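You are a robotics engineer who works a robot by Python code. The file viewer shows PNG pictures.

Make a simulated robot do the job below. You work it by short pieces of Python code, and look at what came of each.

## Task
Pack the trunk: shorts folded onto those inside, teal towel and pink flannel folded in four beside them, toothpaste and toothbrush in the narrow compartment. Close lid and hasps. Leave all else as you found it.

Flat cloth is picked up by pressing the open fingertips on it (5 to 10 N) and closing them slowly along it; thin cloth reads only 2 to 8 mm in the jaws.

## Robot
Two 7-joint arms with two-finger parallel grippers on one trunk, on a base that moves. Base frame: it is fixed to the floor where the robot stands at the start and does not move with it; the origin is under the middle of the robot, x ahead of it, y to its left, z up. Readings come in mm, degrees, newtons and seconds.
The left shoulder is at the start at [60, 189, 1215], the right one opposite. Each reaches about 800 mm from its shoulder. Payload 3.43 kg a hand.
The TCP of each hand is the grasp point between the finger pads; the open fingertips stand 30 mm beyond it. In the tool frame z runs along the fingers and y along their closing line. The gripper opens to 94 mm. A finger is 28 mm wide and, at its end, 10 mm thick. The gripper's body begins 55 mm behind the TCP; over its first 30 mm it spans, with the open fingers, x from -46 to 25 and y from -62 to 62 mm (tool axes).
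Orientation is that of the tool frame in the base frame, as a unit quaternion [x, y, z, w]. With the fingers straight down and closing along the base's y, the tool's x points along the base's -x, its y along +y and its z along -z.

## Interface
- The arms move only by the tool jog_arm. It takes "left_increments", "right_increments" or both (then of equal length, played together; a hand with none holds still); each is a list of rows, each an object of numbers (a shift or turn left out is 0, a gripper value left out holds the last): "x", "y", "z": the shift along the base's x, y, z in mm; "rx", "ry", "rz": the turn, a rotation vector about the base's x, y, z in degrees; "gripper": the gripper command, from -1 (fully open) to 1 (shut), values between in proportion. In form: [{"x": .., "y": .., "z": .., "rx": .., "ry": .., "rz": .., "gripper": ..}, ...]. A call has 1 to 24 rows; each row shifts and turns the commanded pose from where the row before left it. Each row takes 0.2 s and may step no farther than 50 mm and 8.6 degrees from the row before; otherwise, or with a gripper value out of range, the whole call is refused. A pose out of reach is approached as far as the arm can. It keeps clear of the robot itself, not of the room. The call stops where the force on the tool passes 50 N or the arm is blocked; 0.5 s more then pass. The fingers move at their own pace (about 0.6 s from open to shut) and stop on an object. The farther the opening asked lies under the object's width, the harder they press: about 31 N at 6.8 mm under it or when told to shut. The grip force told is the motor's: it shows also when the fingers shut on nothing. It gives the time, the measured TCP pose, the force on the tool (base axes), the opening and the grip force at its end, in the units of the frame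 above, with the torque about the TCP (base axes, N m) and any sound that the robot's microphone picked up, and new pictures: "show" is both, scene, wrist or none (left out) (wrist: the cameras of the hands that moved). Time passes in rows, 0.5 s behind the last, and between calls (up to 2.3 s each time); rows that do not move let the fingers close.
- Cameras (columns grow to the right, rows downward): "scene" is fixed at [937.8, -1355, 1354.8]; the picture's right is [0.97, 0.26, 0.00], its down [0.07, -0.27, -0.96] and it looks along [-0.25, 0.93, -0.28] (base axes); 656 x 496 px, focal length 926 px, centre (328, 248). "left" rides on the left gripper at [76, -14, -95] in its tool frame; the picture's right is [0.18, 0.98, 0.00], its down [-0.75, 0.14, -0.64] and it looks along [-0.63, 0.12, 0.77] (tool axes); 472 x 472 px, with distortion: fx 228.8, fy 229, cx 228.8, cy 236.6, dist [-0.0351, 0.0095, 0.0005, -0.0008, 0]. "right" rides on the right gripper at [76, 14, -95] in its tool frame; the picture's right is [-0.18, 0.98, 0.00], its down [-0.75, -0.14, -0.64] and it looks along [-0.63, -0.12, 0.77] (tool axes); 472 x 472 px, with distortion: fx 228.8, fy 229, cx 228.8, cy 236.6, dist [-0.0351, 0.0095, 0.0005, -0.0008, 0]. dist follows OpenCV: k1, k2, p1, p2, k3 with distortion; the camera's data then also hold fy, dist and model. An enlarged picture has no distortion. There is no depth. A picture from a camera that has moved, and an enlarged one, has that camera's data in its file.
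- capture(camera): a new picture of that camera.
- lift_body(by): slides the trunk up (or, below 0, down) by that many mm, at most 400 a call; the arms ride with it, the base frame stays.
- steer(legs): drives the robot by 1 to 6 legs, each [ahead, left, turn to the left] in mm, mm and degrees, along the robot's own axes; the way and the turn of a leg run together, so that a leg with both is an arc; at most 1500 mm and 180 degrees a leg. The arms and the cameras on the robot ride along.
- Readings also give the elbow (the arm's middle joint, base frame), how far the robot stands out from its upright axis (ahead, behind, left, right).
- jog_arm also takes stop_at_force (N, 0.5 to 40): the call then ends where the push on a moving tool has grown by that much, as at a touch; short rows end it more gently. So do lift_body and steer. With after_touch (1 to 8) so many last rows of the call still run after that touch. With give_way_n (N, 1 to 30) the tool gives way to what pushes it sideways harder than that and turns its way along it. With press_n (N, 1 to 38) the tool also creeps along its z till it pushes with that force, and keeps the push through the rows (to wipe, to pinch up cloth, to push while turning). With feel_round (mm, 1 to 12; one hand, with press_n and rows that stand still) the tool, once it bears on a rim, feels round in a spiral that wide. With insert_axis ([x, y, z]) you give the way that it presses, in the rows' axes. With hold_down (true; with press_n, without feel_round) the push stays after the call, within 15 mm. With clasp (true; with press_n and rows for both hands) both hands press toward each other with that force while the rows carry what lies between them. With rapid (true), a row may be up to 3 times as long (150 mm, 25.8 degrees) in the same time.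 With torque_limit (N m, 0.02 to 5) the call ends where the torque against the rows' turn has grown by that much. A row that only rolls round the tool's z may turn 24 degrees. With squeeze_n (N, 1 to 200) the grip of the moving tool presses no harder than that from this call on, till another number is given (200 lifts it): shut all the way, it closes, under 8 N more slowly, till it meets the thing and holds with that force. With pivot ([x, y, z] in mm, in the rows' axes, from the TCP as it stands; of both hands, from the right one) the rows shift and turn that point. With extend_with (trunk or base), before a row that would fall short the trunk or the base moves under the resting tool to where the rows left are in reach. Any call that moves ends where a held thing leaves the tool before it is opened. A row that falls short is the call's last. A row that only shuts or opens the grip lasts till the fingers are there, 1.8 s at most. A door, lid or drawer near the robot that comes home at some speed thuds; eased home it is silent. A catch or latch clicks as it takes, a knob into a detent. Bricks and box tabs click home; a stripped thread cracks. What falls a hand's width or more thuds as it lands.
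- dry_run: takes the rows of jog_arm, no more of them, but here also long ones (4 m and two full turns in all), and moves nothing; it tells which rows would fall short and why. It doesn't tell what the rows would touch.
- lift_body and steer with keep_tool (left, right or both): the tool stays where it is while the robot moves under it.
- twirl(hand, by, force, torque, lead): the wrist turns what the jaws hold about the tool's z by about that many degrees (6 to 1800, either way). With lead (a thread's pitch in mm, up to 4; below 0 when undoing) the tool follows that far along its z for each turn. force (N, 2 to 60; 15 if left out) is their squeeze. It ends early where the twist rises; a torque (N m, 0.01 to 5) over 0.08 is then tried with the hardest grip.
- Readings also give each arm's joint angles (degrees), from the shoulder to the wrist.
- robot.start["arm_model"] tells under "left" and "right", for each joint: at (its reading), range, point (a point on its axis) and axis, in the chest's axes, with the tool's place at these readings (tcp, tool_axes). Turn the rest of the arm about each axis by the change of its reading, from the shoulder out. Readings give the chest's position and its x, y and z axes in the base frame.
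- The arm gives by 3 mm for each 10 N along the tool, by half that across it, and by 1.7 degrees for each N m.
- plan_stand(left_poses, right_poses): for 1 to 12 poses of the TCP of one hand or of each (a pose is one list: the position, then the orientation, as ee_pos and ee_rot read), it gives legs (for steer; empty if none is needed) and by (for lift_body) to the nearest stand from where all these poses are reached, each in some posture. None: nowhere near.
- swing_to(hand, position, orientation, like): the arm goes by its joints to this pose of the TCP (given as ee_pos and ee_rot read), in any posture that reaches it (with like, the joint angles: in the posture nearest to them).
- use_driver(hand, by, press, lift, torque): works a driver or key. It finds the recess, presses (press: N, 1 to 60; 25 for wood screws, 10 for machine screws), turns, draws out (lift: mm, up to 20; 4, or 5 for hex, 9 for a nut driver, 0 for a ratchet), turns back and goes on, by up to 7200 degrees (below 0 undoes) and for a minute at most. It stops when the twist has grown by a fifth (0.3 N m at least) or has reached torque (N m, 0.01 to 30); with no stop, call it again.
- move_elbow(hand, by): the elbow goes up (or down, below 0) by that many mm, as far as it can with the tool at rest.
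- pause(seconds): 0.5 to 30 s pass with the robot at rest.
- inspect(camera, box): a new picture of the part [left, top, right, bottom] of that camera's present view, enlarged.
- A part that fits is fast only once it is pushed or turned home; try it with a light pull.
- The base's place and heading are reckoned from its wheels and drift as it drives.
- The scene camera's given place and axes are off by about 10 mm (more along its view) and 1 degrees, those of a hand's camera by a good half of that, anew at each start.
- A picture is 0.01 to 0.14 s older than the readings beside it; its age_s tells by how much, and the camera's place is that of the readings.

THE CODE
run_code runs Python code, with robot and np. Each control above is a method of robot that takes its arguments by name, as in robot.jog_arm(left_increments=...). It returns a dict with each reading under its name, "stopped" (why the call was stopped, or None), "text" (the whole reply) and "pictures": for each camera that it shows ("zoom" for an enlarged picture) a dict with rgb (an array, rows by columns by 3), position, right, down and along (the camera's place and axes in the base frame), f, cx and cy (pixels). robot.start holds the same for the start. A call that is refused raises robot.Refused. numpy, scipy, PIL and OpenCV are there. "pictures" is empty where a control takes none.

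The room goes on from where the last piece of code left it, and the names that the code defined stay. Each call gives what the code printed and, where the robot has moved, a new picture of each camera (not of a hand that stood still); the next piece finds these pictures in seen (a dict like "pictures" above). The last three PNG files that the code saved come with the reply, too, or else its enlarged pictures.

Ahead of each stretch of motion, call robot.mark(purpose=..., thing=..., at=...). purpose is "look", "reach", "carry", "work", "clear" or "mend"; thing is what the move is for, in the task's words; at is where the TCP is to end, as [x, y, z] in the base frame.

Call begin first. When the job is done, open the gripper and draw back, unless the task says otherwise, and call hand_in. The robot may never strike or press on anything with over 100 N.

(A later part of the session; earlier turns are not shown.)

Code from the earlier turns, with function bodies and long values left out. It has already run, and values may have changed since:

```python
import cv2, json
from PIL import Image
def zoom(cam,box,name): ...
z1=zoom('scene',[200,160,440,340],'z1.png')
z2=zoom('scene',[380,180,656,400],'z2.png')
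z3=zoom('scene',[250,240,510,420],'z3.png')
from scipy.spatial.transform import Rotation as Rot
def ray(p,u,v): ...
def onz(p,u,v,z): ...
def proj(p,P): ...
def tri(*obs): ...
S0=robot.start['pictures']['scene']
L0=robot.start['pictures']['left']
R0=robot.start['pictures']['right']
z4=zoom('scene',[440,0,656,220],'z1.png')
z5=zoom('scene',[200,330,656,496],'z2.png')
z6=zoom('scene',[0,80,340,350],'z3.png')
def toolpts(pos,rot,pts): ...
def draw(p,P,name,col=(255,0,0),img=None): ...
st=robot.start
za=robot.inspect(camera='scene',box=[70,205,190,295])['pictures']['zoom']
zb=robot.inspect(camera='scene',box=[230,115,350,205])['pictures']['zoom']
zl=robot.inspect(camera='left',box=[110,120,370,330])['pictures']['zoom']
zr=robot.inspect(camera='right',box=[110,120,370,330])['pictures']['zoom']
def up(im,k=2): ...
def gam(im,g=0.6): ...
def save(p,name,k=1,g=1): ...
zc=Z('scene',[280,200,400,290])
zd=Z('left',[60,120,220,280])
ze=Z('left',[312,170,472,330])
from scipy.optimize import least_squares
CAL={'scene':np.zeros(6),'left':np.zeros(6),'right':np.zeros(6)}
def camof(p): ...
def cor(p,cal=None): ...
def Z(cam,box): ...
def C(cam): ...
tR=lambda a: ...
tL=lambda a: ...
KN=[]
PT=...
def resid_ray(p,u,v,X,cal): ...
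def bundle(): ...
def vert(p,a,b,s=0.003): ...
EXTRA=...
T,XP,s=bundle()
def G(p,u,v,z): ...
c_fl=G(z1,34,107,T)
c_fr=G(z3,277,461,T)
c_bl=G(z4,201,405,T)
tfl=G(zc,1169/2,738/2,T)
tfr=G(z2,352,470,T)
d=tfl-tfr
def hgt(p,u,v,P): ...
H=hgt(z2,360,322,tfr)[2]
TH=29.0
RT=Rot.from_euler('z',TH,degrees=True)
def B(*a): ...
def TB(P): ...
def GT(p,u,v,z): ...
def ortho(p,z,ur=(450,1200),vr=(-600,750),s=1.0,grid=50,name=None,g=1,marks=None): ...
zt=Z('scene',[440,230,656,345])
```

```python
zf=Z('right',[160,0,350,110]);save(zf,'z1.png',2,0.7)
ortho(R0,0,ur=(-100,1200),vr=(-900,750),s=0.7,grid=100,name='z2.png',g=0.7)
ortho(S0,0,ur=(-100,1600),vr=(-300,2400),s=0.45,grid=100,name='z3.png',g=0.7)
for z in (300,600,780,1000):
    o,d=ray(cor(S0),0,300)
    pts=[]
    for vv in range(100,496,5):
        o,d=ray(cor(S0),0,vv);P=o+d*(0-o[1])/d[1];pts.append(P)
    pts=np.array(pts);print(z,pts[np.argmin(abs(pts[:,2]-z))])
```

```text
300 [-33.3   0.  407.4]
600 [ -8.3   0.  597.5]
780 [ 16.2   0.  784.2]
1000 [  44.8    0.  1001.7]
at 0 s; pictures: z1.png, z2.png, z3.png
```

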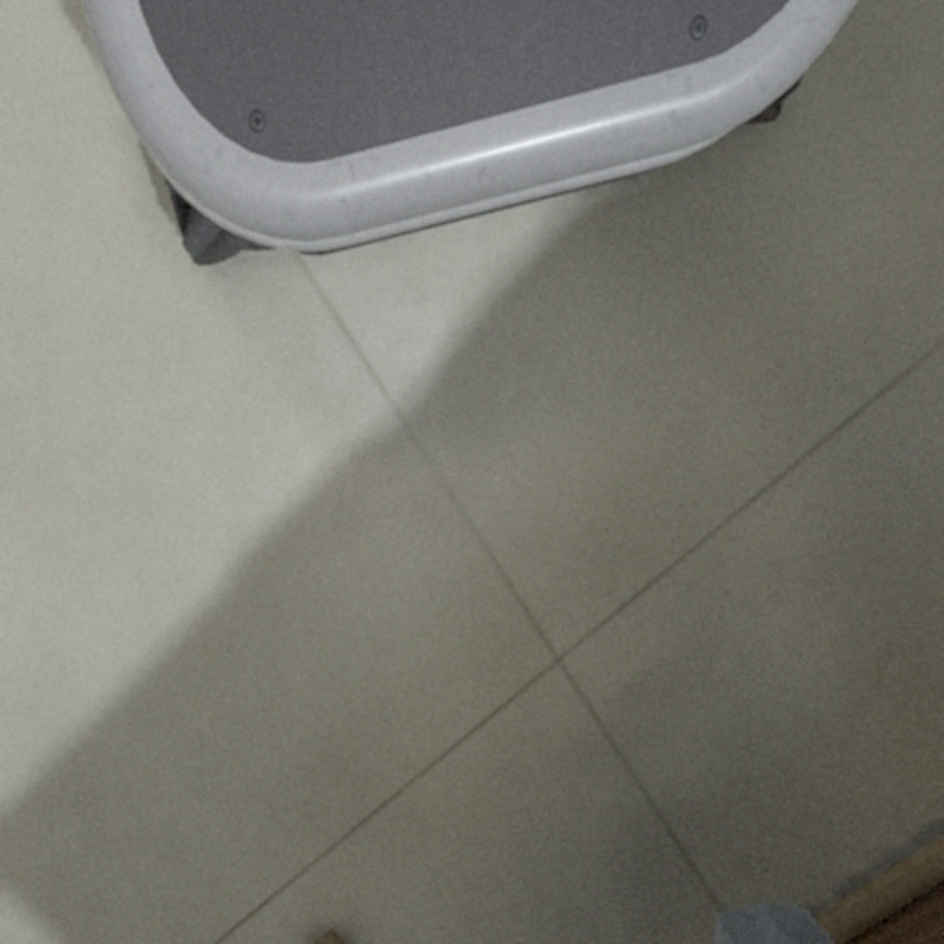

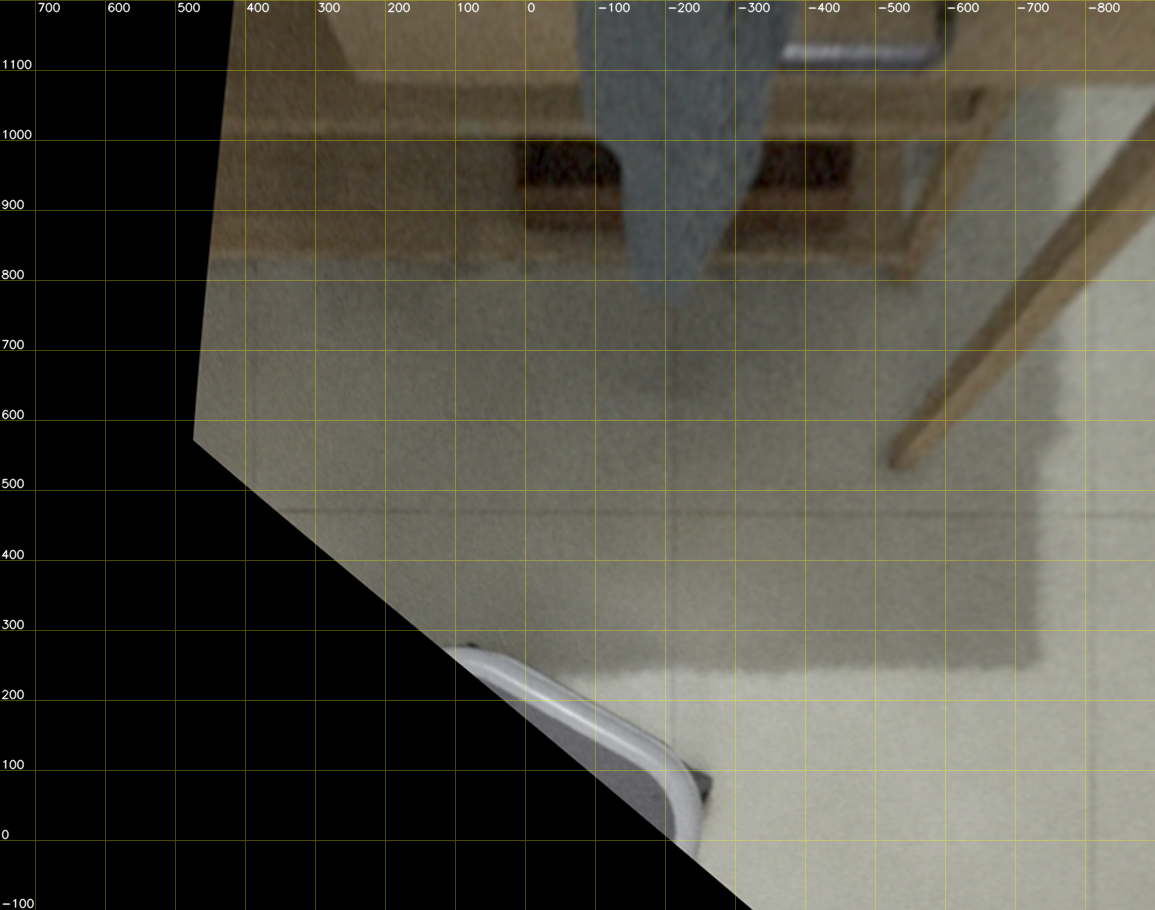

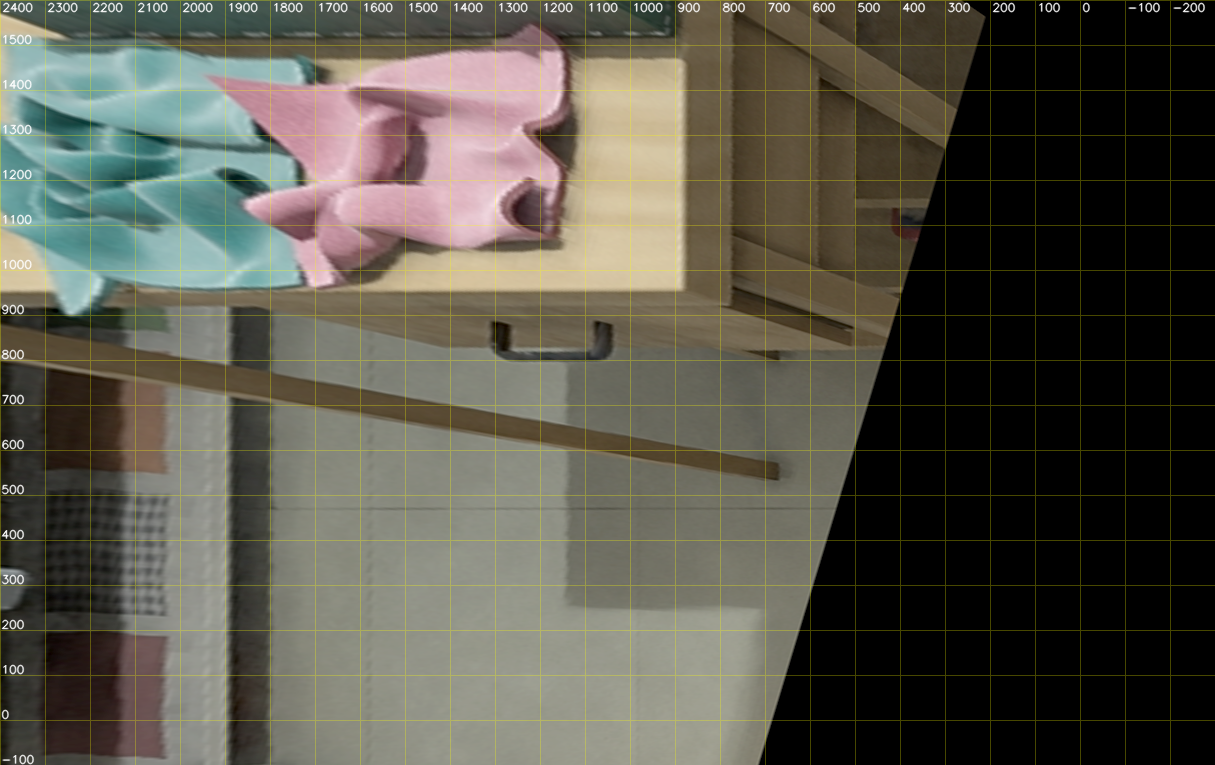

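```python
DOWN=Rot.from_quat([0,1,0,0])
def ORI(yaw=0,tilt=0,tdir=0):
    """tool down, closing along table v, turned by yaw about z; fingertips then lean by tilt toward table direction tdir (0=+u,90=+v)"""
    R=Rot.from_euler('z',yaw,degrees=True)*DOWN
    a=np.radians(tdir);ax=np.array([np.sin(a),-np.cos(a),0])
    return RT*Rot.from_rotvec(ax*np.radians(tilt))*R
print(TB(ORI(0,30).apply([0,0,100])),TB(ORI(0,30).apply([100,0,0])))
def pose(P,R): return list(map(float,B(P)))+list(map(float,R.as_quat()))
for t in (10,15,20,25,30,35):
    R=ORI(0,t);zt_=TB(R.apply([0,0,1]))
    pl=np.array([1135,600,T+3])-30*zt_;pr=np.array([1030,195,T+3])-30*zt_
    r=robot.plan_stand(left_poses=[pose(pl,R)],right_poses=[pose(pr,R)])
    print(t,r['text'])
```

```text
[ 50.    0.  -86.6] [-86.6  -0.  -50. ]
10 legs: [[225.0, 600.0, 0.0], [0.0, 0.0, 15.0]]
by: -200.0
15 legs: [[225.0, 600.0, 0.0], [0.0, 0.0, 15.0]]
by: -200.0
20 legs: [[225.0, 600.0, 0.0], [0.0, 0.0, 15.0]]
by: -100.0
25 legs: [[225.0, 600.0, 0.0], [0.0, 0.0, 15.0]]
by: -100.0
30 legs: [[300.0, 450.0, 0.0], [0.0, 0.0, 15.0]]
by: -200.0
35 legs: [[300.0, 450.0, 0.0]]
by: -200.0
at 0 s; pictures: scene
```

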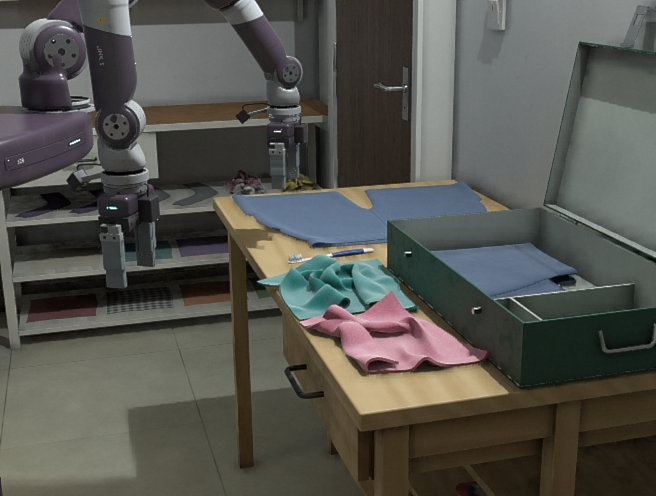

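```python
AM=robot.start['arm_model']
def fk(h,q,full=False):
    m=AM[h];R=np.eye(3);t=np.zeros(3);pts=[]
    for i in range(7):
        a=np.array(m['axis'][i]);a=a/np.linalg.norm(a);p=np.array(m['point'][i])
        pts.append(R@p+t)
        Ri=Rot.from_rotvec(a*np.radians(q[i]-m['at'][i])).as_matrix()
        t=t+R@(p-Ri@p);R=R@Ri
    P=R@np.array(m['tcp'])+t;A=R@np.array(m['tool_axes']).T
    return (P,A,pts) if full else (P,A)
def ik(h,Pt,Rb,stand,q0=None,tries=1):
    """Pt table frame, Rb base-frame Rotation, stand=(u,v,heading rel. table,chest z)"""
    Rc=RT*Rot.from_euler('z',stand[2],degrees=True)
    Pc=Rc.inv().apply(B(Pt)-B(stand[0],stand[1],stand[3]));Ac=(Rc.inv()*Rb).as_matrix()
    lo,hi=np.array(AM[h]['range']).T;lo=lo+1;hi=hi-1
    best=None
    for k in range(tries):
        qq=np.array(q0 if q0 is not None else [0,45,30,80,0,25,0],float)
        if k: qq=lo+(hi-lo)*np.random.rand(7)
        qq=np.clip(qq,lo+.1,hi-.1)
        def f(q):
            P,A=fk(h,q);return np.r_[P-Pc,200*Rot.from_matrix(A@Ac.T).as_rotvec(),0.002*(q-qq)]
        s=least_squares(f,qq,bounds=(lo,hi),max_nfev=80)
        e=np.linalg.norm(s.fun[:6])
        if best is None or e<best[0]: best=(e,s.x)
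        if e<1: break
    return round(best[0],1),np.round(best[1])
def tip2tcp(P,R,d=30): return np.array(P,float)-d*TB(R.apply([0,0,1]))
for su in (400,430):
  for cz in (1215,1150,1100):
    out=[]
    for t in (10,15,20,25,30):
        R=ORI(0,t)
        out.append((t,ik('left',tip2tcp([1135,600,T+3],R),R,(su,410,0,cz))[0],ik('right',tip2tcp([1025,195,T+3],R),R,(su,410,0,cz))[0]))
    print(su,cz,out)
for t in (0,15,30):
    R=ORI(0,t)
    print(t,ik('left',tip2tcp([560,610,T+30],R),R,(420,410,0,1130)),ik('right',tip2tcp([650,215,T+30],R),R,(420,410,0,1130)))
```

```text
400 1215 [(10, np.float64(55.9), np.float64(0.0)), (15, np.float64(43.5), np.float64(0.0)), (20, np.float64(31.5), np.float64(0.0)), (25, np.float64(20.0), np.float64(0.0)), (30, np.float64(9.3), np.float64(0.0))]
400 1150 [(10, np.float64(41.9), np.float64(0.0)), (15, np.float64(28.7), np.float64(0.0)), (20, np.float64(15.8), np.float64(0.0)), (25, np.float64(3.3), np.float64(0.0)), (30, np.float64(0.0), np.float64(0.0))]
400 1100 [(10, np.float64(35.3), np.float64(0.0)), (15, np.float64(21.2), np.float64(0.0)), (20, np.float64(7.9), np.float64(0.0)), (25, np.float64(0.0), np.float64(0.0)), (30, np.float64(0.0), np.float64(0.0))]
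430 1215 [(10, np.float64(33.9), np.float64(0.0)), (15, np.float64(21.2), np.float64(0.0)), (20, np.float64(8.9), np.float64(0.0)), (25, np.float64(0.0), np.float64(0.0)), (30, np.float64(0.0), np.float64(0.0))]
430 1150 [(10, np.float64(20.2), np.float64(0.0)), (15, np.float64(6.7), np.float64(0.0)), (20, np.float64(0.0), np.float64(0.0)), (25, np.float64(0.0), np.float64(0.0)), (30, np.float64(0.0), np.float64(0.0))]
430 1100 [(10, np.float64(15.7), np.float64(0.0)), (15, np.float64(0.7), np.float64(0.0)), (20, np.float64(0.0), np.float64(0.0)), (25, np.float64(0.0), np.float64(0.0)), (30, np.float64(0.0), np.float64(0.0))]
0 (np.float64(0.0), array([  9.,  12.,  63., 136.,  -0., -32.,  -9.])) (np.float64(0.0), array([  2.,  15.,  51., 127.,   0., -13.,  -2.]))
15 (np.float64(0.0), array([ 31.,   8.,  80., 135.,  -9., -56., -25.])) (np.float64(0.0), array([  2.,  11.,  63., 131.,  -1., -39.,  -2.]))
30 (np.float64(0.0), array([-19.,  26.,  94., 124.,   9., -93.,  17.])) (np.float64(0.0), array([  5.,  10.,  80., 126.,  -3., -66.,  -3.]))
at 0 s; pictures: none, as the robot has not moved
```

```python
from scipy.spatial.transform import Slerp
from scipy.interpolate import PchipInterpolator
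S=dict(robot.start)
def upd(r,quiet=False):
    global S
    for k,v in r.items():
        if k not in('pictures',): S[k]=v
    if not quiet: rep(r)
    return r
def pos(h): return TB(S[h+'_ee_pos'])
def rot(h): return Rot.from_quat(S[h+'_ee_rot'])
def tip(h): return pos(h)+30*TB(rot(h).apply([0,0,1]))
def stand():
    x,y,a=S['robot x, y, heading'];p=TB([x,y,0]);return np.array([p[0],p[1],a-TH,S['chest position'][2]])
def rep(r=None):
    if r is not None and r.get('stopped'): print('STOPPED:',r['stopped'])
    for h in('left','right'):
        print(h,'tcp',pos(h),'z',np.round(TB(rot(h).apply([0,0,1])),2).tolist(),'y',np.round(TB(rot(h).apply([0,1,0])),2).tolist(),'F',TB(S[h+'_contact_force']),'gap',S[h+'_finger_gap'],'grip',S[h+'_gripper_force'],'q',np.round(S[h+'_joint angles']).astype(int).tolist())
    print('stand',stand(),'t',S['t'])
    if r is not None:
        known=('t:','left_','right_','trunk travel','robot x','stands out','chest ')
        ex=[l for l in r['text'].split('\n') if l.strip() and not l.startswith(known)]
        if ex: print('  |',' | '.join(ex))
def mark(purpose,thing,at): robot.mark(purpose=purpose,thing=thing,at=[float(round(a,1)) for a in B(at)])
def drive(u,v,hd=0,**kw):
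    s=stand();d=np.array([u-s[0],v-s[1],0]);dth=hd-s[2]
    k=np.sinc(np.radians(dth)/2/np.pi)
    l=Rot.from_euler('z',-(s[2]+dth/2),degrees=True).apply(d)/k
    return upd(robot.steer(legs=[[float(l[0]),float(l[1]),float(dth)]],**kw))
def gcmd(mm): return float(np.clip(1-2*mm/94.,-1,1))
def sample(P0,R0,wps,n=400,smooth=True,knots=None):
    Ps=[np.array(P0,float)];Rs=[R0]
    for w in wps:
        Ps.append(np.array(w[0],float) if w[0] is not None else Ps[-1]);Rs.append(w[1] if len(w)>1 and w[1] is not None else Rs[-1])
    return np.array(Ps),Rs
def mkrows(paths,step=40,rstep=7.5,n=None,ease=True,smooth=True,start=None):
    """paths: {hand:[(P,R,gap_mm),...]} table frame, same number of waypoints a hand"""
    D={h:sample(*(start[h] if start else (pos(h),rot(h))),w) for h,w in paths.items()}
    m=len(next(iter(paths.values())))
    seg=np.array([max(max(np.linalg.norm(P[i+1]-P[i])/step,np.degrees((R[i+1]*R[i].inv()).magnitude())/rstep,1e-3) for P,R in D.values()) for i in range(m)])
    kn=np.r_[0,np.cumsum(seg)]
    N=n or max(1,int(np.ceil(kn[-1]+(1 if ease and kn[-1]>2 else 0))))
    while True:
        w=np.ones(N)
        if ease and N>2: w[0]=w[-1]=.5
        ts=np.r_[0,np.cumsum(w)]/w.sum()*kn[-1];ts[-1]=kn[-1]
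        out={};ok=True
        for h,(P,R) in D.items():
            PP=PchipInterpolator(kn,P)(ts) if (smooth and m>1) else np.stack([np.interp(ts,kn,P[:,j]) for j in range(3)],1)
            RR=Slerp(kn,Rot.concatenate(R))(ts)
            rows=[];g0=S[h+'_finger_gap']
            gs=[(kn[i+1],wp[2]) for i,wp in enumerate(paths[h]) if len(wp)>2 and wp[2] is not None]
            for i in range(N):
                d=B(PP[i+1]-PP[i]);rv=np.degrees((RR[i+1]*RR[i].inv()).as_rotvec())
                if np.linalg.norm(d)>49.5 or np.linalg.norm(rv)>8.5: ok=False
                row=dict(zip(('x','y','z','rx','ry','rz'),[float(round(a,3)) for a in np.r_[d,rv]]))
                for j,wp in enumerate(paths[h]):
                    if len(wp)>2 and wp[2] is not None and ts[i+1]>kn[j]+1e-9: row['gripper']=gcmd(wp[2])
                rows.append(row)
            out[h+'_increments']=rows
        if ok: return out
        N+=1
def move(left=None,right=None,dry=False,step=40,rstep=7.5,n=None,ease=True,smooth=True,quiet=False,**kw):
    paths={h:w for h,w in(('left',left),('right',right)) if w is not None}
    rows=mkrows(paths,step,rstep,n,ease,smooth)
    N=len(next(iter(rows.values())))
    if dry:
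        if N>24: rows=mkrows(paths,step,rstep,n,ease,smooth);k=int(np.ceil(N/24));rows={h:merge(v,k) for h,v in rows.items()}
        r=robot.dry_run(**rows);print('dry',N,'rows:',r['text']);return r
    for i in range(0,N,24):
        r=robot.jog_arm(**{h:v[i:i+24] for h,v in rows.items()},**kw);upd(r,True)
        if r['stopped']: break
    if not quiet or r['stopped']: rep(r)
    return r
def merge(rows,k):
    out=[]
    for i in range(0,len(rows),k):
        d=np.zeros(3);R=Rot.identity()
        for r in rows[i:i+k]:
            d+=[r['x'],r['y'],r['z']];R=Rot.from_rotvec([r['rx'],r['ry'],r['rz']],degrees=True)*R
        out.append(dict(zip(('x','y','z','rx','ry','rz'),map(float,np.r_[d,R.as_rotvec(degrees=True)]))))
    return out
mark('reach','shorts',[810,912,941])
r=drive(410,410,0)
print(r['text'])
```

```text
left tcp [801.8 901.9 943.2] z [-0.0, -0.0, -1.0] y [0.01, 1.0, -0.0] F [0.1 0.2 0. ] gap 94.1 grip 0.0 q [43, 45, 25, 74, 0, 36, -43]
right tcp [726.5 288.7 936.9] z [-0.01, -0.0, -1.0] y [0.01, 1.0, -0.0] F [ 0.2  0.6 -0.4] gap 94.1 grip 0.0 q [-16, 26, 34, 116, 0, 5, 16]
stand [ 398.4  404.4   -0.4 1215.1] t 3.4
t: 3.4
left_ee_pos: [264.0, 1177.5, 943.2]
left_ee_rot: [-0.244, 0.97, -0.002, -0.001]
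left_contact_force: [0.0, 0.2, 0.0]
left_moment: [-0.03, 0.0, 0.0]
left_finger_gap: 94.1
left_gripper_force: 0.0
left_joint angles: [42.7, 45.1, 25.3, 73.7, 0.1, 36.0, -43.1]
left_elbow: [204.1, 1000.9, 1348.1]
right_ee_pos: [495.4, 604.7, 936.9]
right_ee_rot: [-0.244, 0.97, -0.002, -0.003]
right_contact_force: [-0.1, 0.6, -0.4]
right_moment: [-0.08, 0.0, 0.01]
right_finger_gap: 94.1
right_gripper_force: 0.0
right_joint angles: [-15.8, 25.5, 33.9, 116.1, -0.3, 4.8, 16.3]
right_elbow: [456.0, 565.8, 1409.8]
trunk travel left (down, up): [-787.0, 203.0]
robot x, y, heading: [152.4, 546.8, 28.6]
stands out: [450.0, 260.0, 560.0, 270.0]
chest position: [154.4, 548.2, 1215.1]
chest axes: [[0.8781, 0.4785, -0.0009], [-0.4785, 0.8781, -0.0001], [0.0008, 0.0006, 1.0]]
at 3 s; pictures: scene, right, left
```

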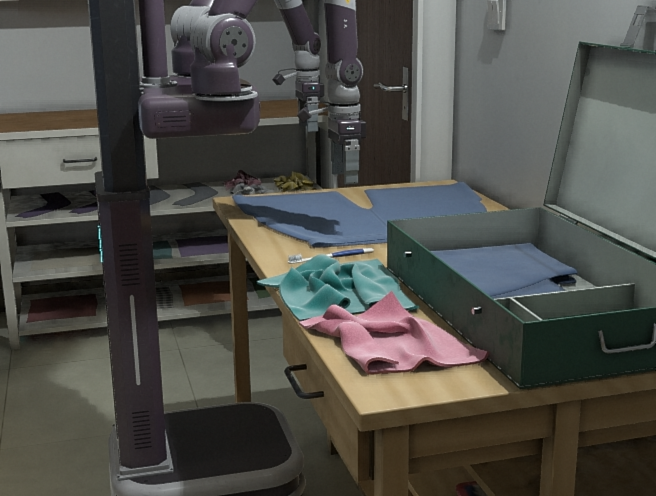

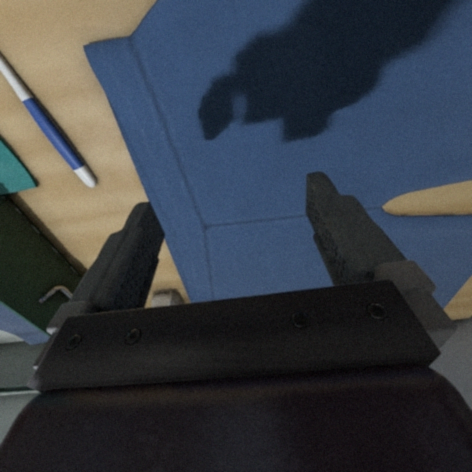

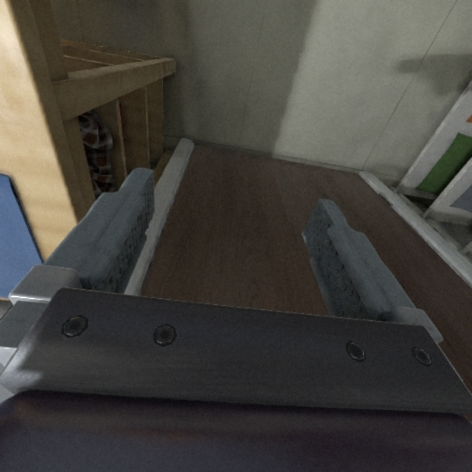

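```python
def SEEN():
    for k,v in seen.items(): v['cam']=k
    return seen
SEEN();R1=seen['right'];S1=seen['scene'];L1=seen['left']
zg=Z('right',[110,240,210,340]);save(zg,'z1.png',2,0.7)
ortho(R1,T+5,ur=(500,1200),vr=(-100,750),name='z2.png',g=0.7)
zh=Z('scene',[60,0,420,272]);save(zh,'z3.png',2,0.7)
```

```text
at 3 s; pictures: z1.png, z2.png, z3.png
```

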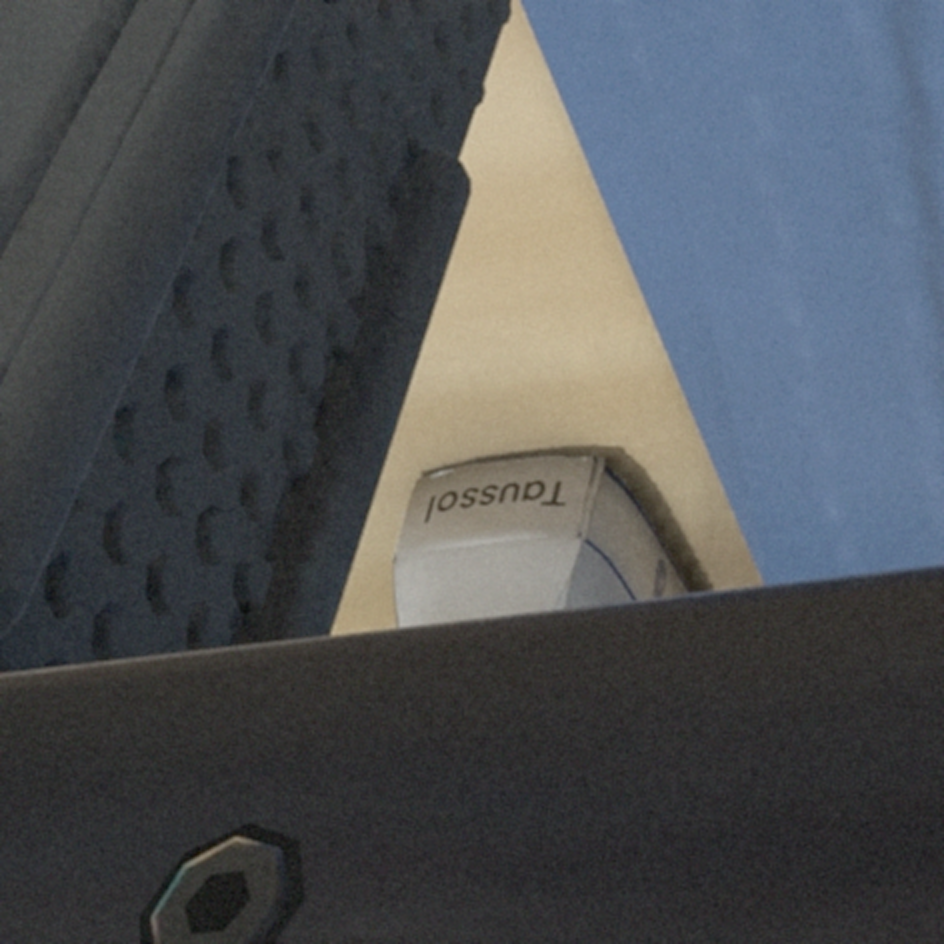

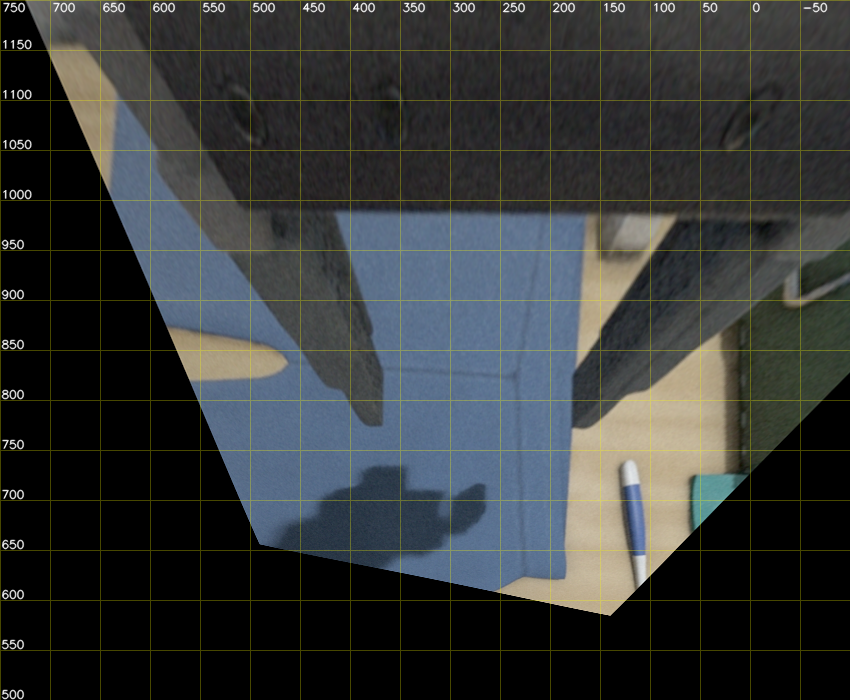

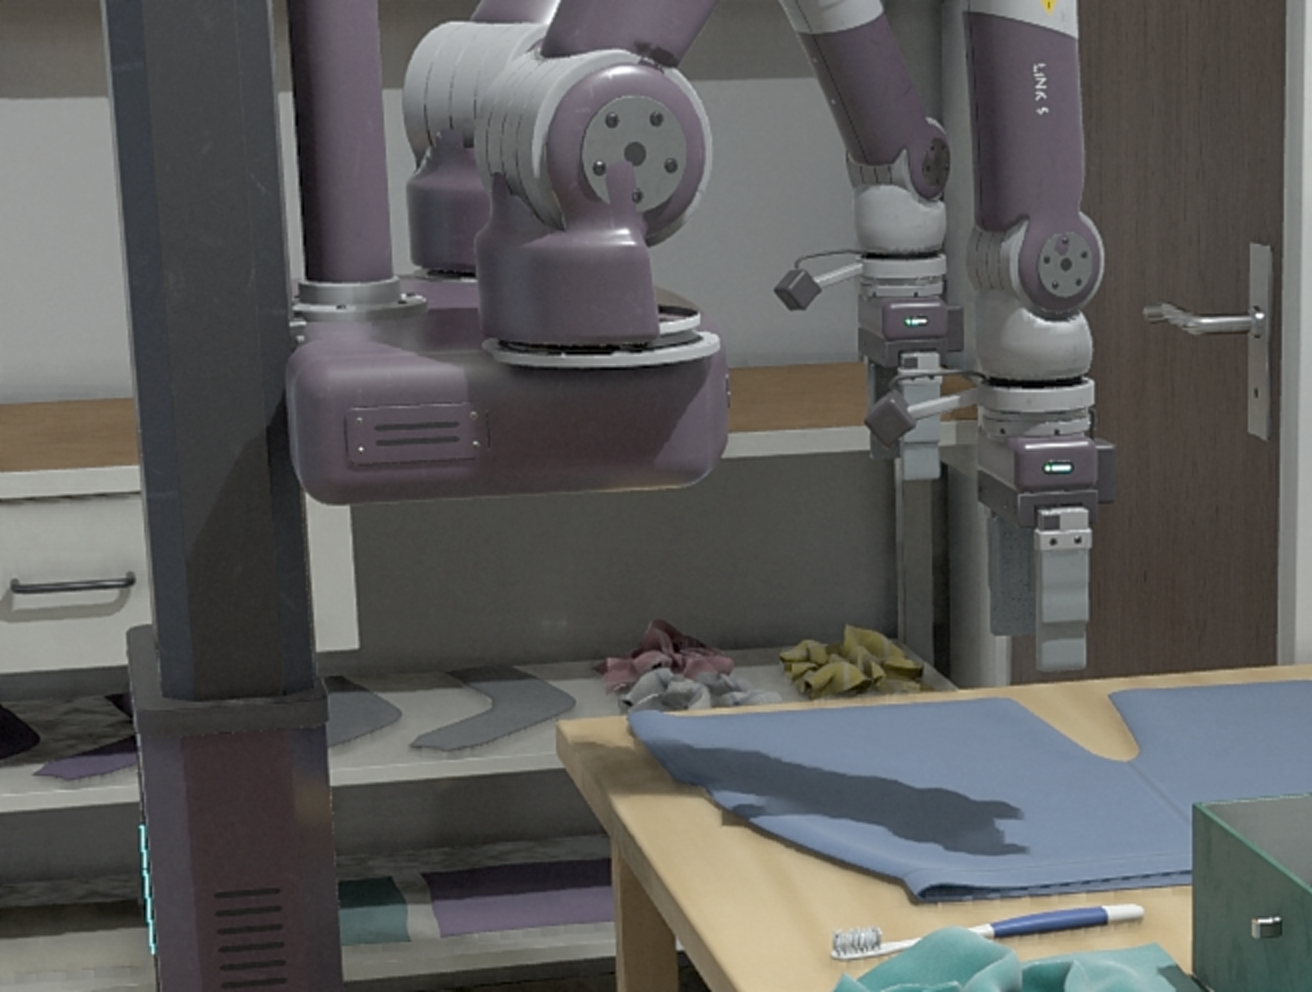

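```python
print('wall/floor',GT(L1,195,143,0),GT(L1,360,173,0),GT(L1,165,138,0))
Rg=ORI(0,10)
wl=[([900,590,1020],Rg,60)];wr=[([870,225,1020],Rg,60)]
move(wl,wr,dry=True)
mark('reach','shorts',[900,590,1020])
move(wl,wr)
```

```text
wall/floor [1080.4  790.8    0. ] [1081.5 1581.2    0. ] [1080.8  660.5    0. ]
dry 10 rows: every row is in reach
left tcp [ 900.3  591.2 1019.7] z [0.17, 0.0, -0.99] y [-0.0, 1.0, 0.0] F [-0.1  0.2 -0.1] gap 60.1 grip 0.0 q [0, 25, 29, 90, 0, 25, 1]
right tcp [ 870.   224.6 1020.1] z [0.17, -0.0, -0.98] y [0.0, 1.0, -0.0] F [ 0.1  0.3 -0.1] gap 60.1 grip 0.1 q [-2, 26, 22, 103, -1, 20, 3]
stand [ 398.4  404.4   -0.4 1215.1] t 6.6
  | left joints allow a turn about the tool's z of: [170.0, -170.0] | right joints allow a turn about the tool's z of: [170.0, -170.0]
at 7 s; pictures: scene, right, left
```

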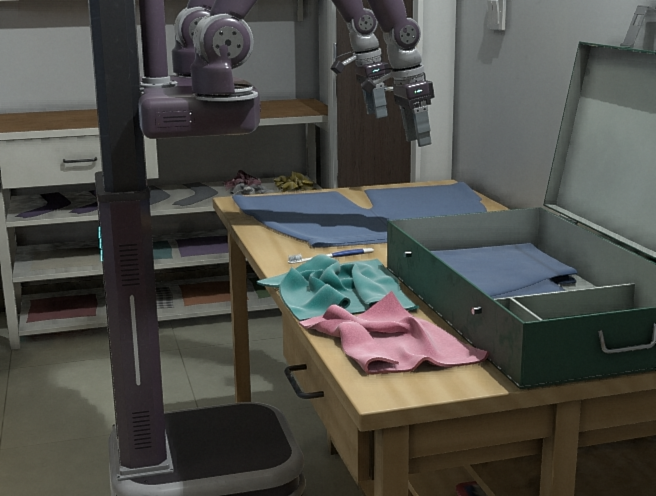

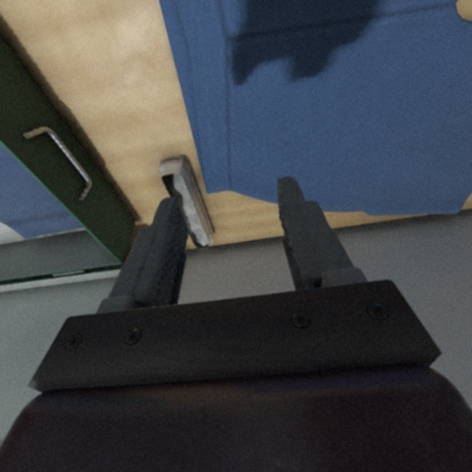

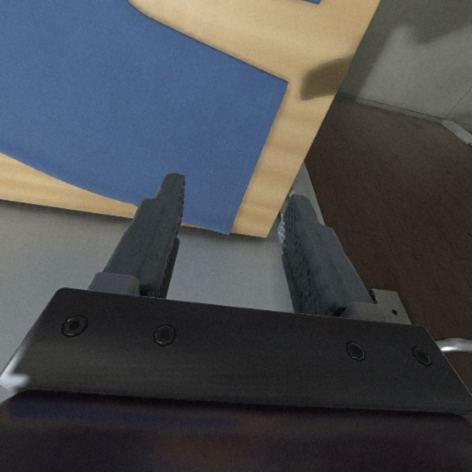

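```python
SEEN();R2=seen['right'];S2=seen['scene'];L2=seen['left']
a=ortho(R2,T+4,ur=(750,1250),vr=(-100,550),s=1.3,g=0.7)
b=ortho(L2,T+4,ur=(750,1250),vr=(200,750),s=1.3,g=0.7)
save(np.hstack([b,a]),'z1.png')
ortho(L1,0,ur=(400,1400),vr=(300,2000),s=0.6,grid=100,name='z2.png',g=0.7)
zi=Z('left',[150,130,350,300]);save(zi,'z3.png',2,0.7)
```

```text
at 7 s; pictures: z1.png, z2.png, z3.png
```

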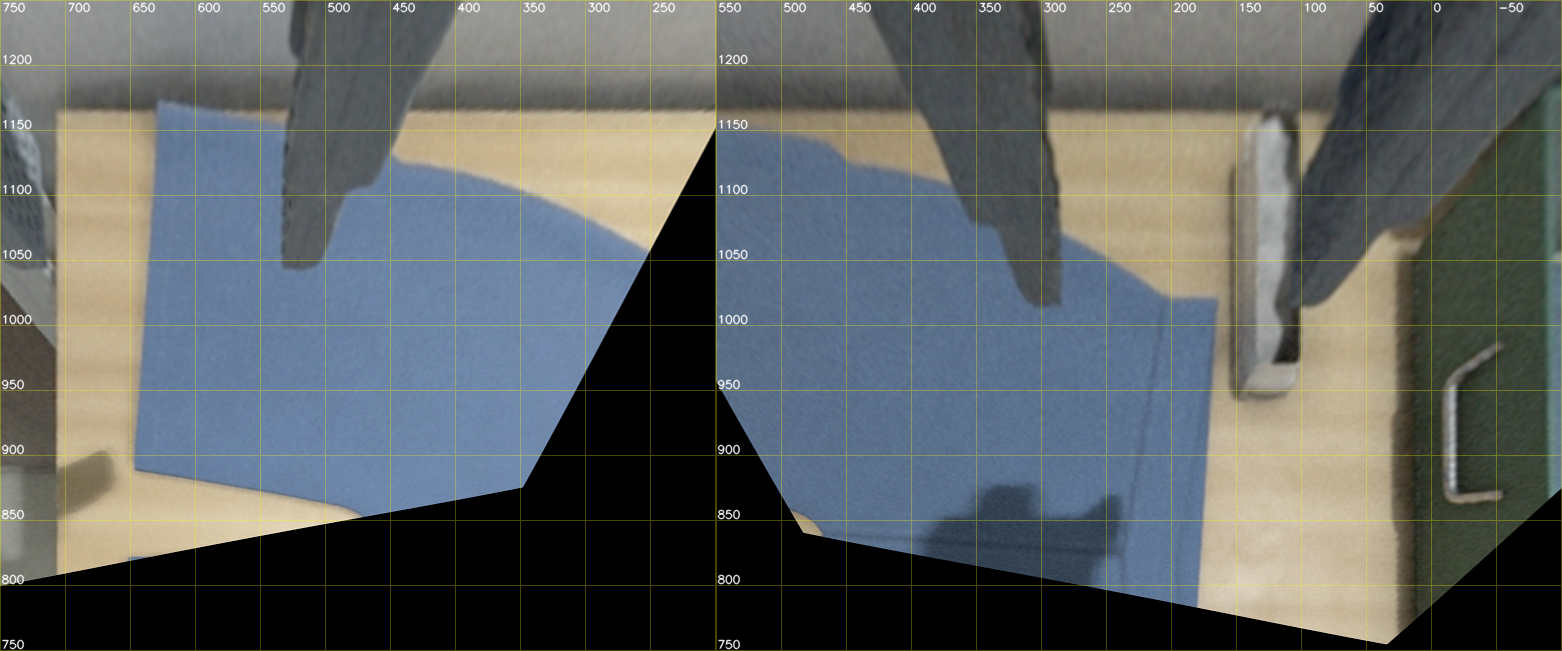

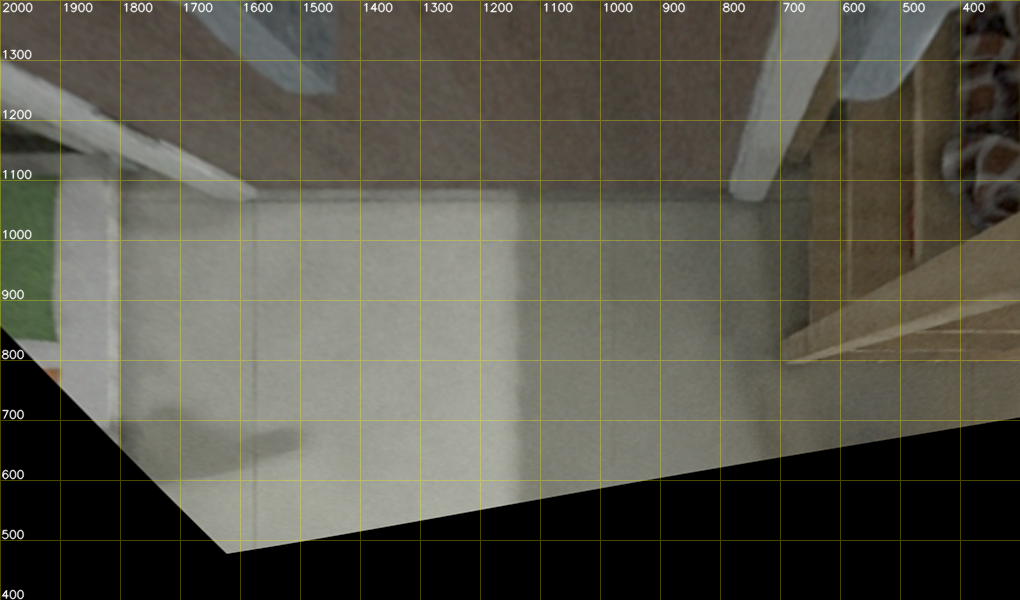

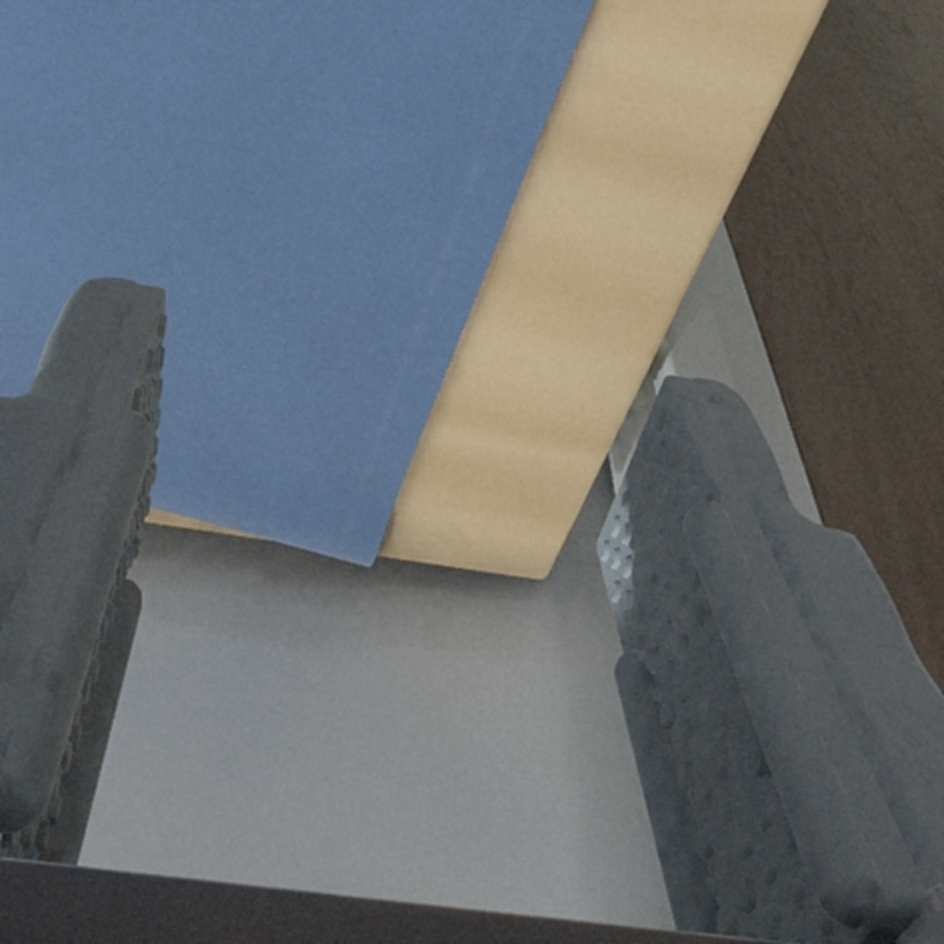

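```python
def onplane(p,u,v,axis,val):
    o,d=ray(cor(p),u,v);o=TB(o);d=TB(d);return o+d*(val-o[axis])/d[axis]
for vv in (710,720,730): print('wall at frame',onplane(z4,202,200,1,vv),'frame front',onplane(z4,130,200,1,vv))
print('far hem',GT(zi,372/2,566/2,T+6),'far waist',GT(R2,207,193,T+6),'near waist',GT(R1,84,45,T+6))
print('near hem (scene)',GT(z1,88,100,T+8),'far hem(scene)',GT(z4,217,410,T+10),'near waist(scene)',TB(XP['sh_c']))
print('inner hems',GT(L2,288,82,T+4),GT(L2,320,3,T+4))
for su,cz in((470,1150),(470,1115),(490,1150),(490,1215),(510,1215)):
    R=ORI(0,18)
    print(su,cz,ik('left',tip2tcp([1146,590,T+5],R),R,(su,404,0,cz)),ik('left',tip2tcp([1146,590,T+100],R),R,(su,404,0,cz)),ik('right',tip2tcp([1005,203,T+5],R),R,(su,404,0,cz)))
```

```text
wall at frame [1173.8  710.  1029.4] frame front [1081.3  710.  1033.8]
wall at frame [1178.1  720.  1028. ] frame front [1085.2  720.  1032.4]
wall at frame [1182.5  730.  1026.6] frame front [1089.1  730.  1031.1]
far hem [1170.8  630.   785.2] far waist [1018.7  165.7  785.2] near waist [621.5 187.5 785.2]
near hem (scene) [548.  680.3 787.2] far hem(scene) [1165.5  628.7  789.2] near waist(scene) [631.4 188.3 787. ]
inner hems [889.1 647.  783.2] [820.9 652.6 783.2]
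470 1150 (np.float64(0.0), array([-0., 78.,  9., 42.,  0., 32.,  0.])) (np.float64(0.0), array([-0., 63., 12., 50.,  0., 37.,  0.])) (np.float64(0.0), array([ 2., 45., 39., 75.,  7.,  3., -8.]))
470 1115 (np.float64(0.0), array([-0., 72., 11., 46.,  0., 33.,  0.])) (np.float64(0.0), array([-0., 59., 11., 52.,  0., 40.,  0.])) (np.float64(0.0), array([ 2., 40., 35., 81.,  4.,  5., -6.]))
490 1150 (np.float64(0.0), array([-0., 72., 15., 49.,  0., 26.,  0.])) (np.float64(0.0), array([-0., 57., 16., 57.,  0., 32.,  0.])) (np.float64(0.0), array([ 2., 47., 30., 88., -9., -3.,  8.]))
490 1215 (np.float64(0.0), array([-0., 85., 10., 41.,  0., 26.,  0.])) (np.float64(0.0), array([-0., 67., 16., 52.,  0., 28.,  0.])) (np.float64(0.0), array([ 2., 56., 36., 75., -5., -5.,  4.]))
510 1215 (np.float64(0.0), array([-0., 79., 16., 47.,  0., 20.,  0.])) (np.float64(0.0), array([-0., 61., 20., 58.,  0., 23.,  0.])) (np.float64(0.0), array([ 2., 53., 40., 77., -3., -8.,  2.]))
at 7 s; pictures: none, as the robot has not moved
```

```python
mark('reach','shorts',[1140,592,T+75])
drive(500,405,0)
RL=ORI(0,22);RR=ORI(0,12)
wl=[(tip2tcp([1135,592,T+45],RL),RL,50)];wr=[(tip2tcp([1002,205,T+45],RR),RR,50)]
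move(wl,wr,dry=True)
move(wl,wr)
```

```text
left tcp [ 997.1  595.4 1020.3] z [0.17, 0.0, -0.98] y [-0.01, 1.0, -0.0] F [-0.4  0.   0.4] gap 60.1 grip 0.0 q [0, 25, 29, 90, 0, 25, 1]
right tcp [ 970.   229.7 1020.8] z [0.17, -0.0, -0.98] y [-0.01, 1.0, -0.0] F [ 0.   0.2 -0.6] gap 60.1 grip 0.0 q [-2, 26, 22, 103, -1, 20, 3]
stand [ 497.   403.3    0.  1215. ] t 8.4
dry 7 rows: every row is in reach
left tcp [1123.5  592.3  851.7] z [0.37, 0.01, -0.93] y [-0.0, 1.0, 0.0] F [-0.3  0.4 -0.1] gap 50.2 grip 0.1 q [0, 66, 24, 55, -2, 12, 2]
right tcp [996.5 205.2 852.7] z [0.21, -0.0, -0.98] y [0.0, 1.0, 0.0] F [0.  0.2 0.1] gap 50.2 grip 0.0 q [2, 52, 28, 85, 5, 3, -7]
stand [ 496.8  403.3    0.  1215.1] t 10.5
  | left joints allow a turn about the tool's z of: [170.0, -170.0] | right joints allow a turn about the tool's z of: [330.0, -170.0]
at 10 s; pictures: scene, right, left
```

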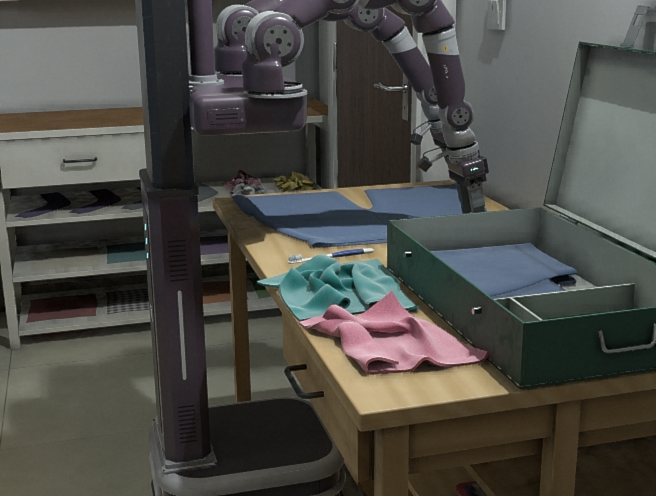

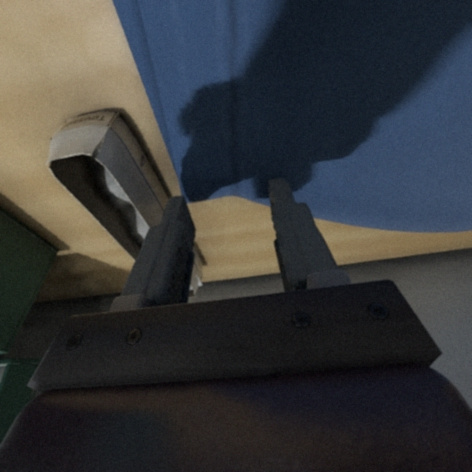

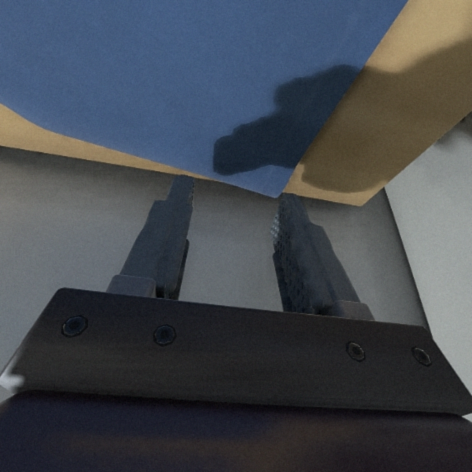

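```python
SEEN();R3=seen['right'];L3=seen['left']
a=ortho(R3,T+5,ur=(920,1200),vr=(50,350),s=2.5,g=0.6)
b=ortho(L3,T+5,ur=(920,1200),vr=(450,750),s=2.5,g=0.6)
save(np.hstack([b,a]),'z1.png')
print(tri((cor(L3),279,198),(cor(zi),372/2,566/2)));print(TB(tri((cor(L3),279,198),(cor(zi),372/2,566/2))[0]))
print('table corner',TB(tri((cor(L3),360,207),(cor(zi),546/2,579/2))[0]))
print('waist corner',TB(tri((cor(R3),187,202),(cor(R2),207,193))[0]))
```

```text
(array([ 709.1, 1111.3,  794.5]), [0.7, 0.7])
[1159.   628.2  794.5]
table corner [1172.8  711.2  776.5]
waist corner [1016.8  168.1  791.1]
at 10 s; pictures: z1.png
```

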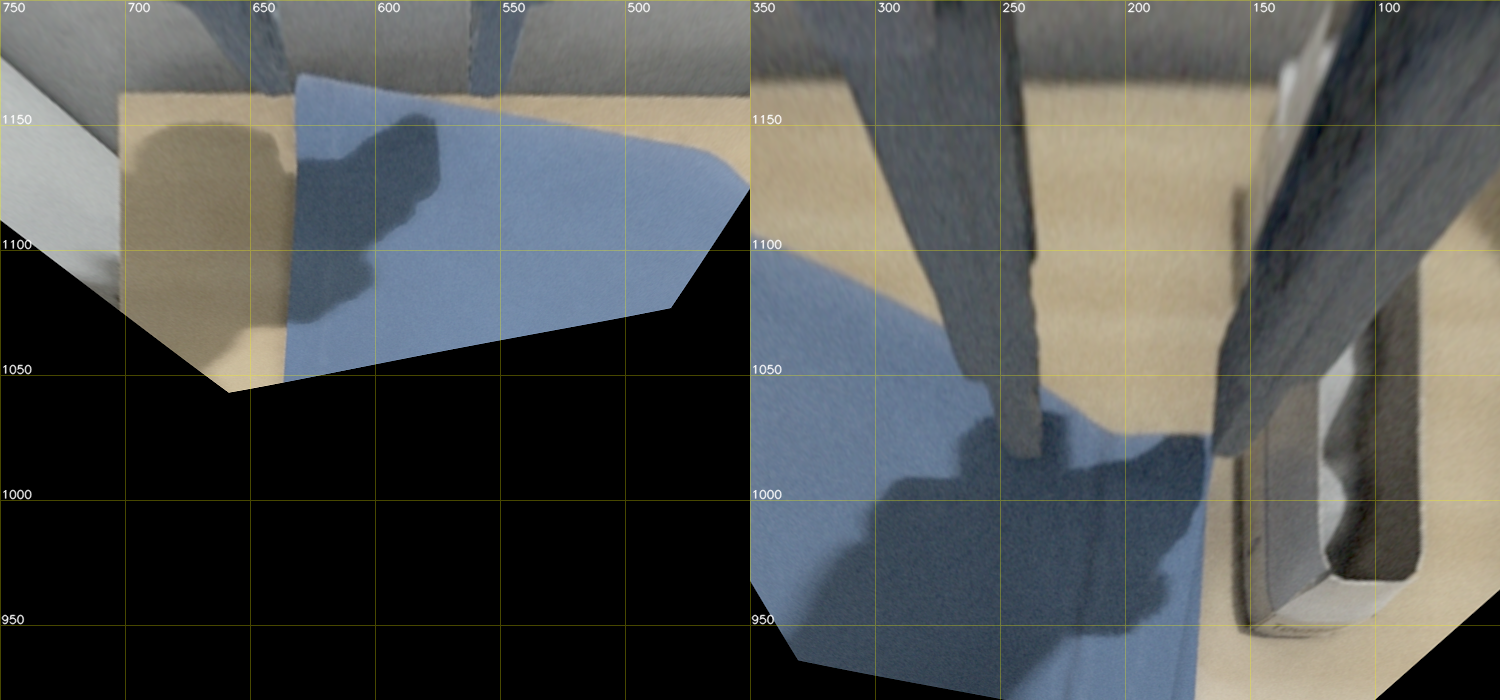

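```python
mark('reach','shorts',tip2tcp([1146,592,T+6],RL))
move([(tip2tcp([1143,592,T+14],RL),RL)],[(tip2tcp([1007,205,T+12],RR),RR)],step=20,quiet=True)
r=upd(robot.jog_arm(left_increments=[{}]*5,right_increments=[{}]*5,press_n=7))
print(tip('left'),tip('right'))
```

```text
left tcp [1135.3  591.9  814.7] z [0.37, -0.0, -0.93] y [0.01, 1.0, -0.0] F [-1.6 -0.4  4.6] gap 50.2 grip 0.1 q [0, 76, 20, 46, 1, 15, -1]
right tcp [1001.   204.6  819.7] z [0.21, -0.0, -0.98] y [-0.0, 1.0, -0.0] F [-0.1  1.   7.1] gap 50.2 grip 0.1 q [2, 58, 29, 78, 6, 3, -8]
stand [ 496.8  403.3    0.  1215.2] t 12.8
  | left joints allow a turn about the tool's z of: [170.0, -170.0] | right joints allow a turn about the tool's z of: [330.0, -170.0]
[1146.5  591.8  786.9] [1007.2  204.5  790.4]
at 13 s; pictures: scene, right, left
```

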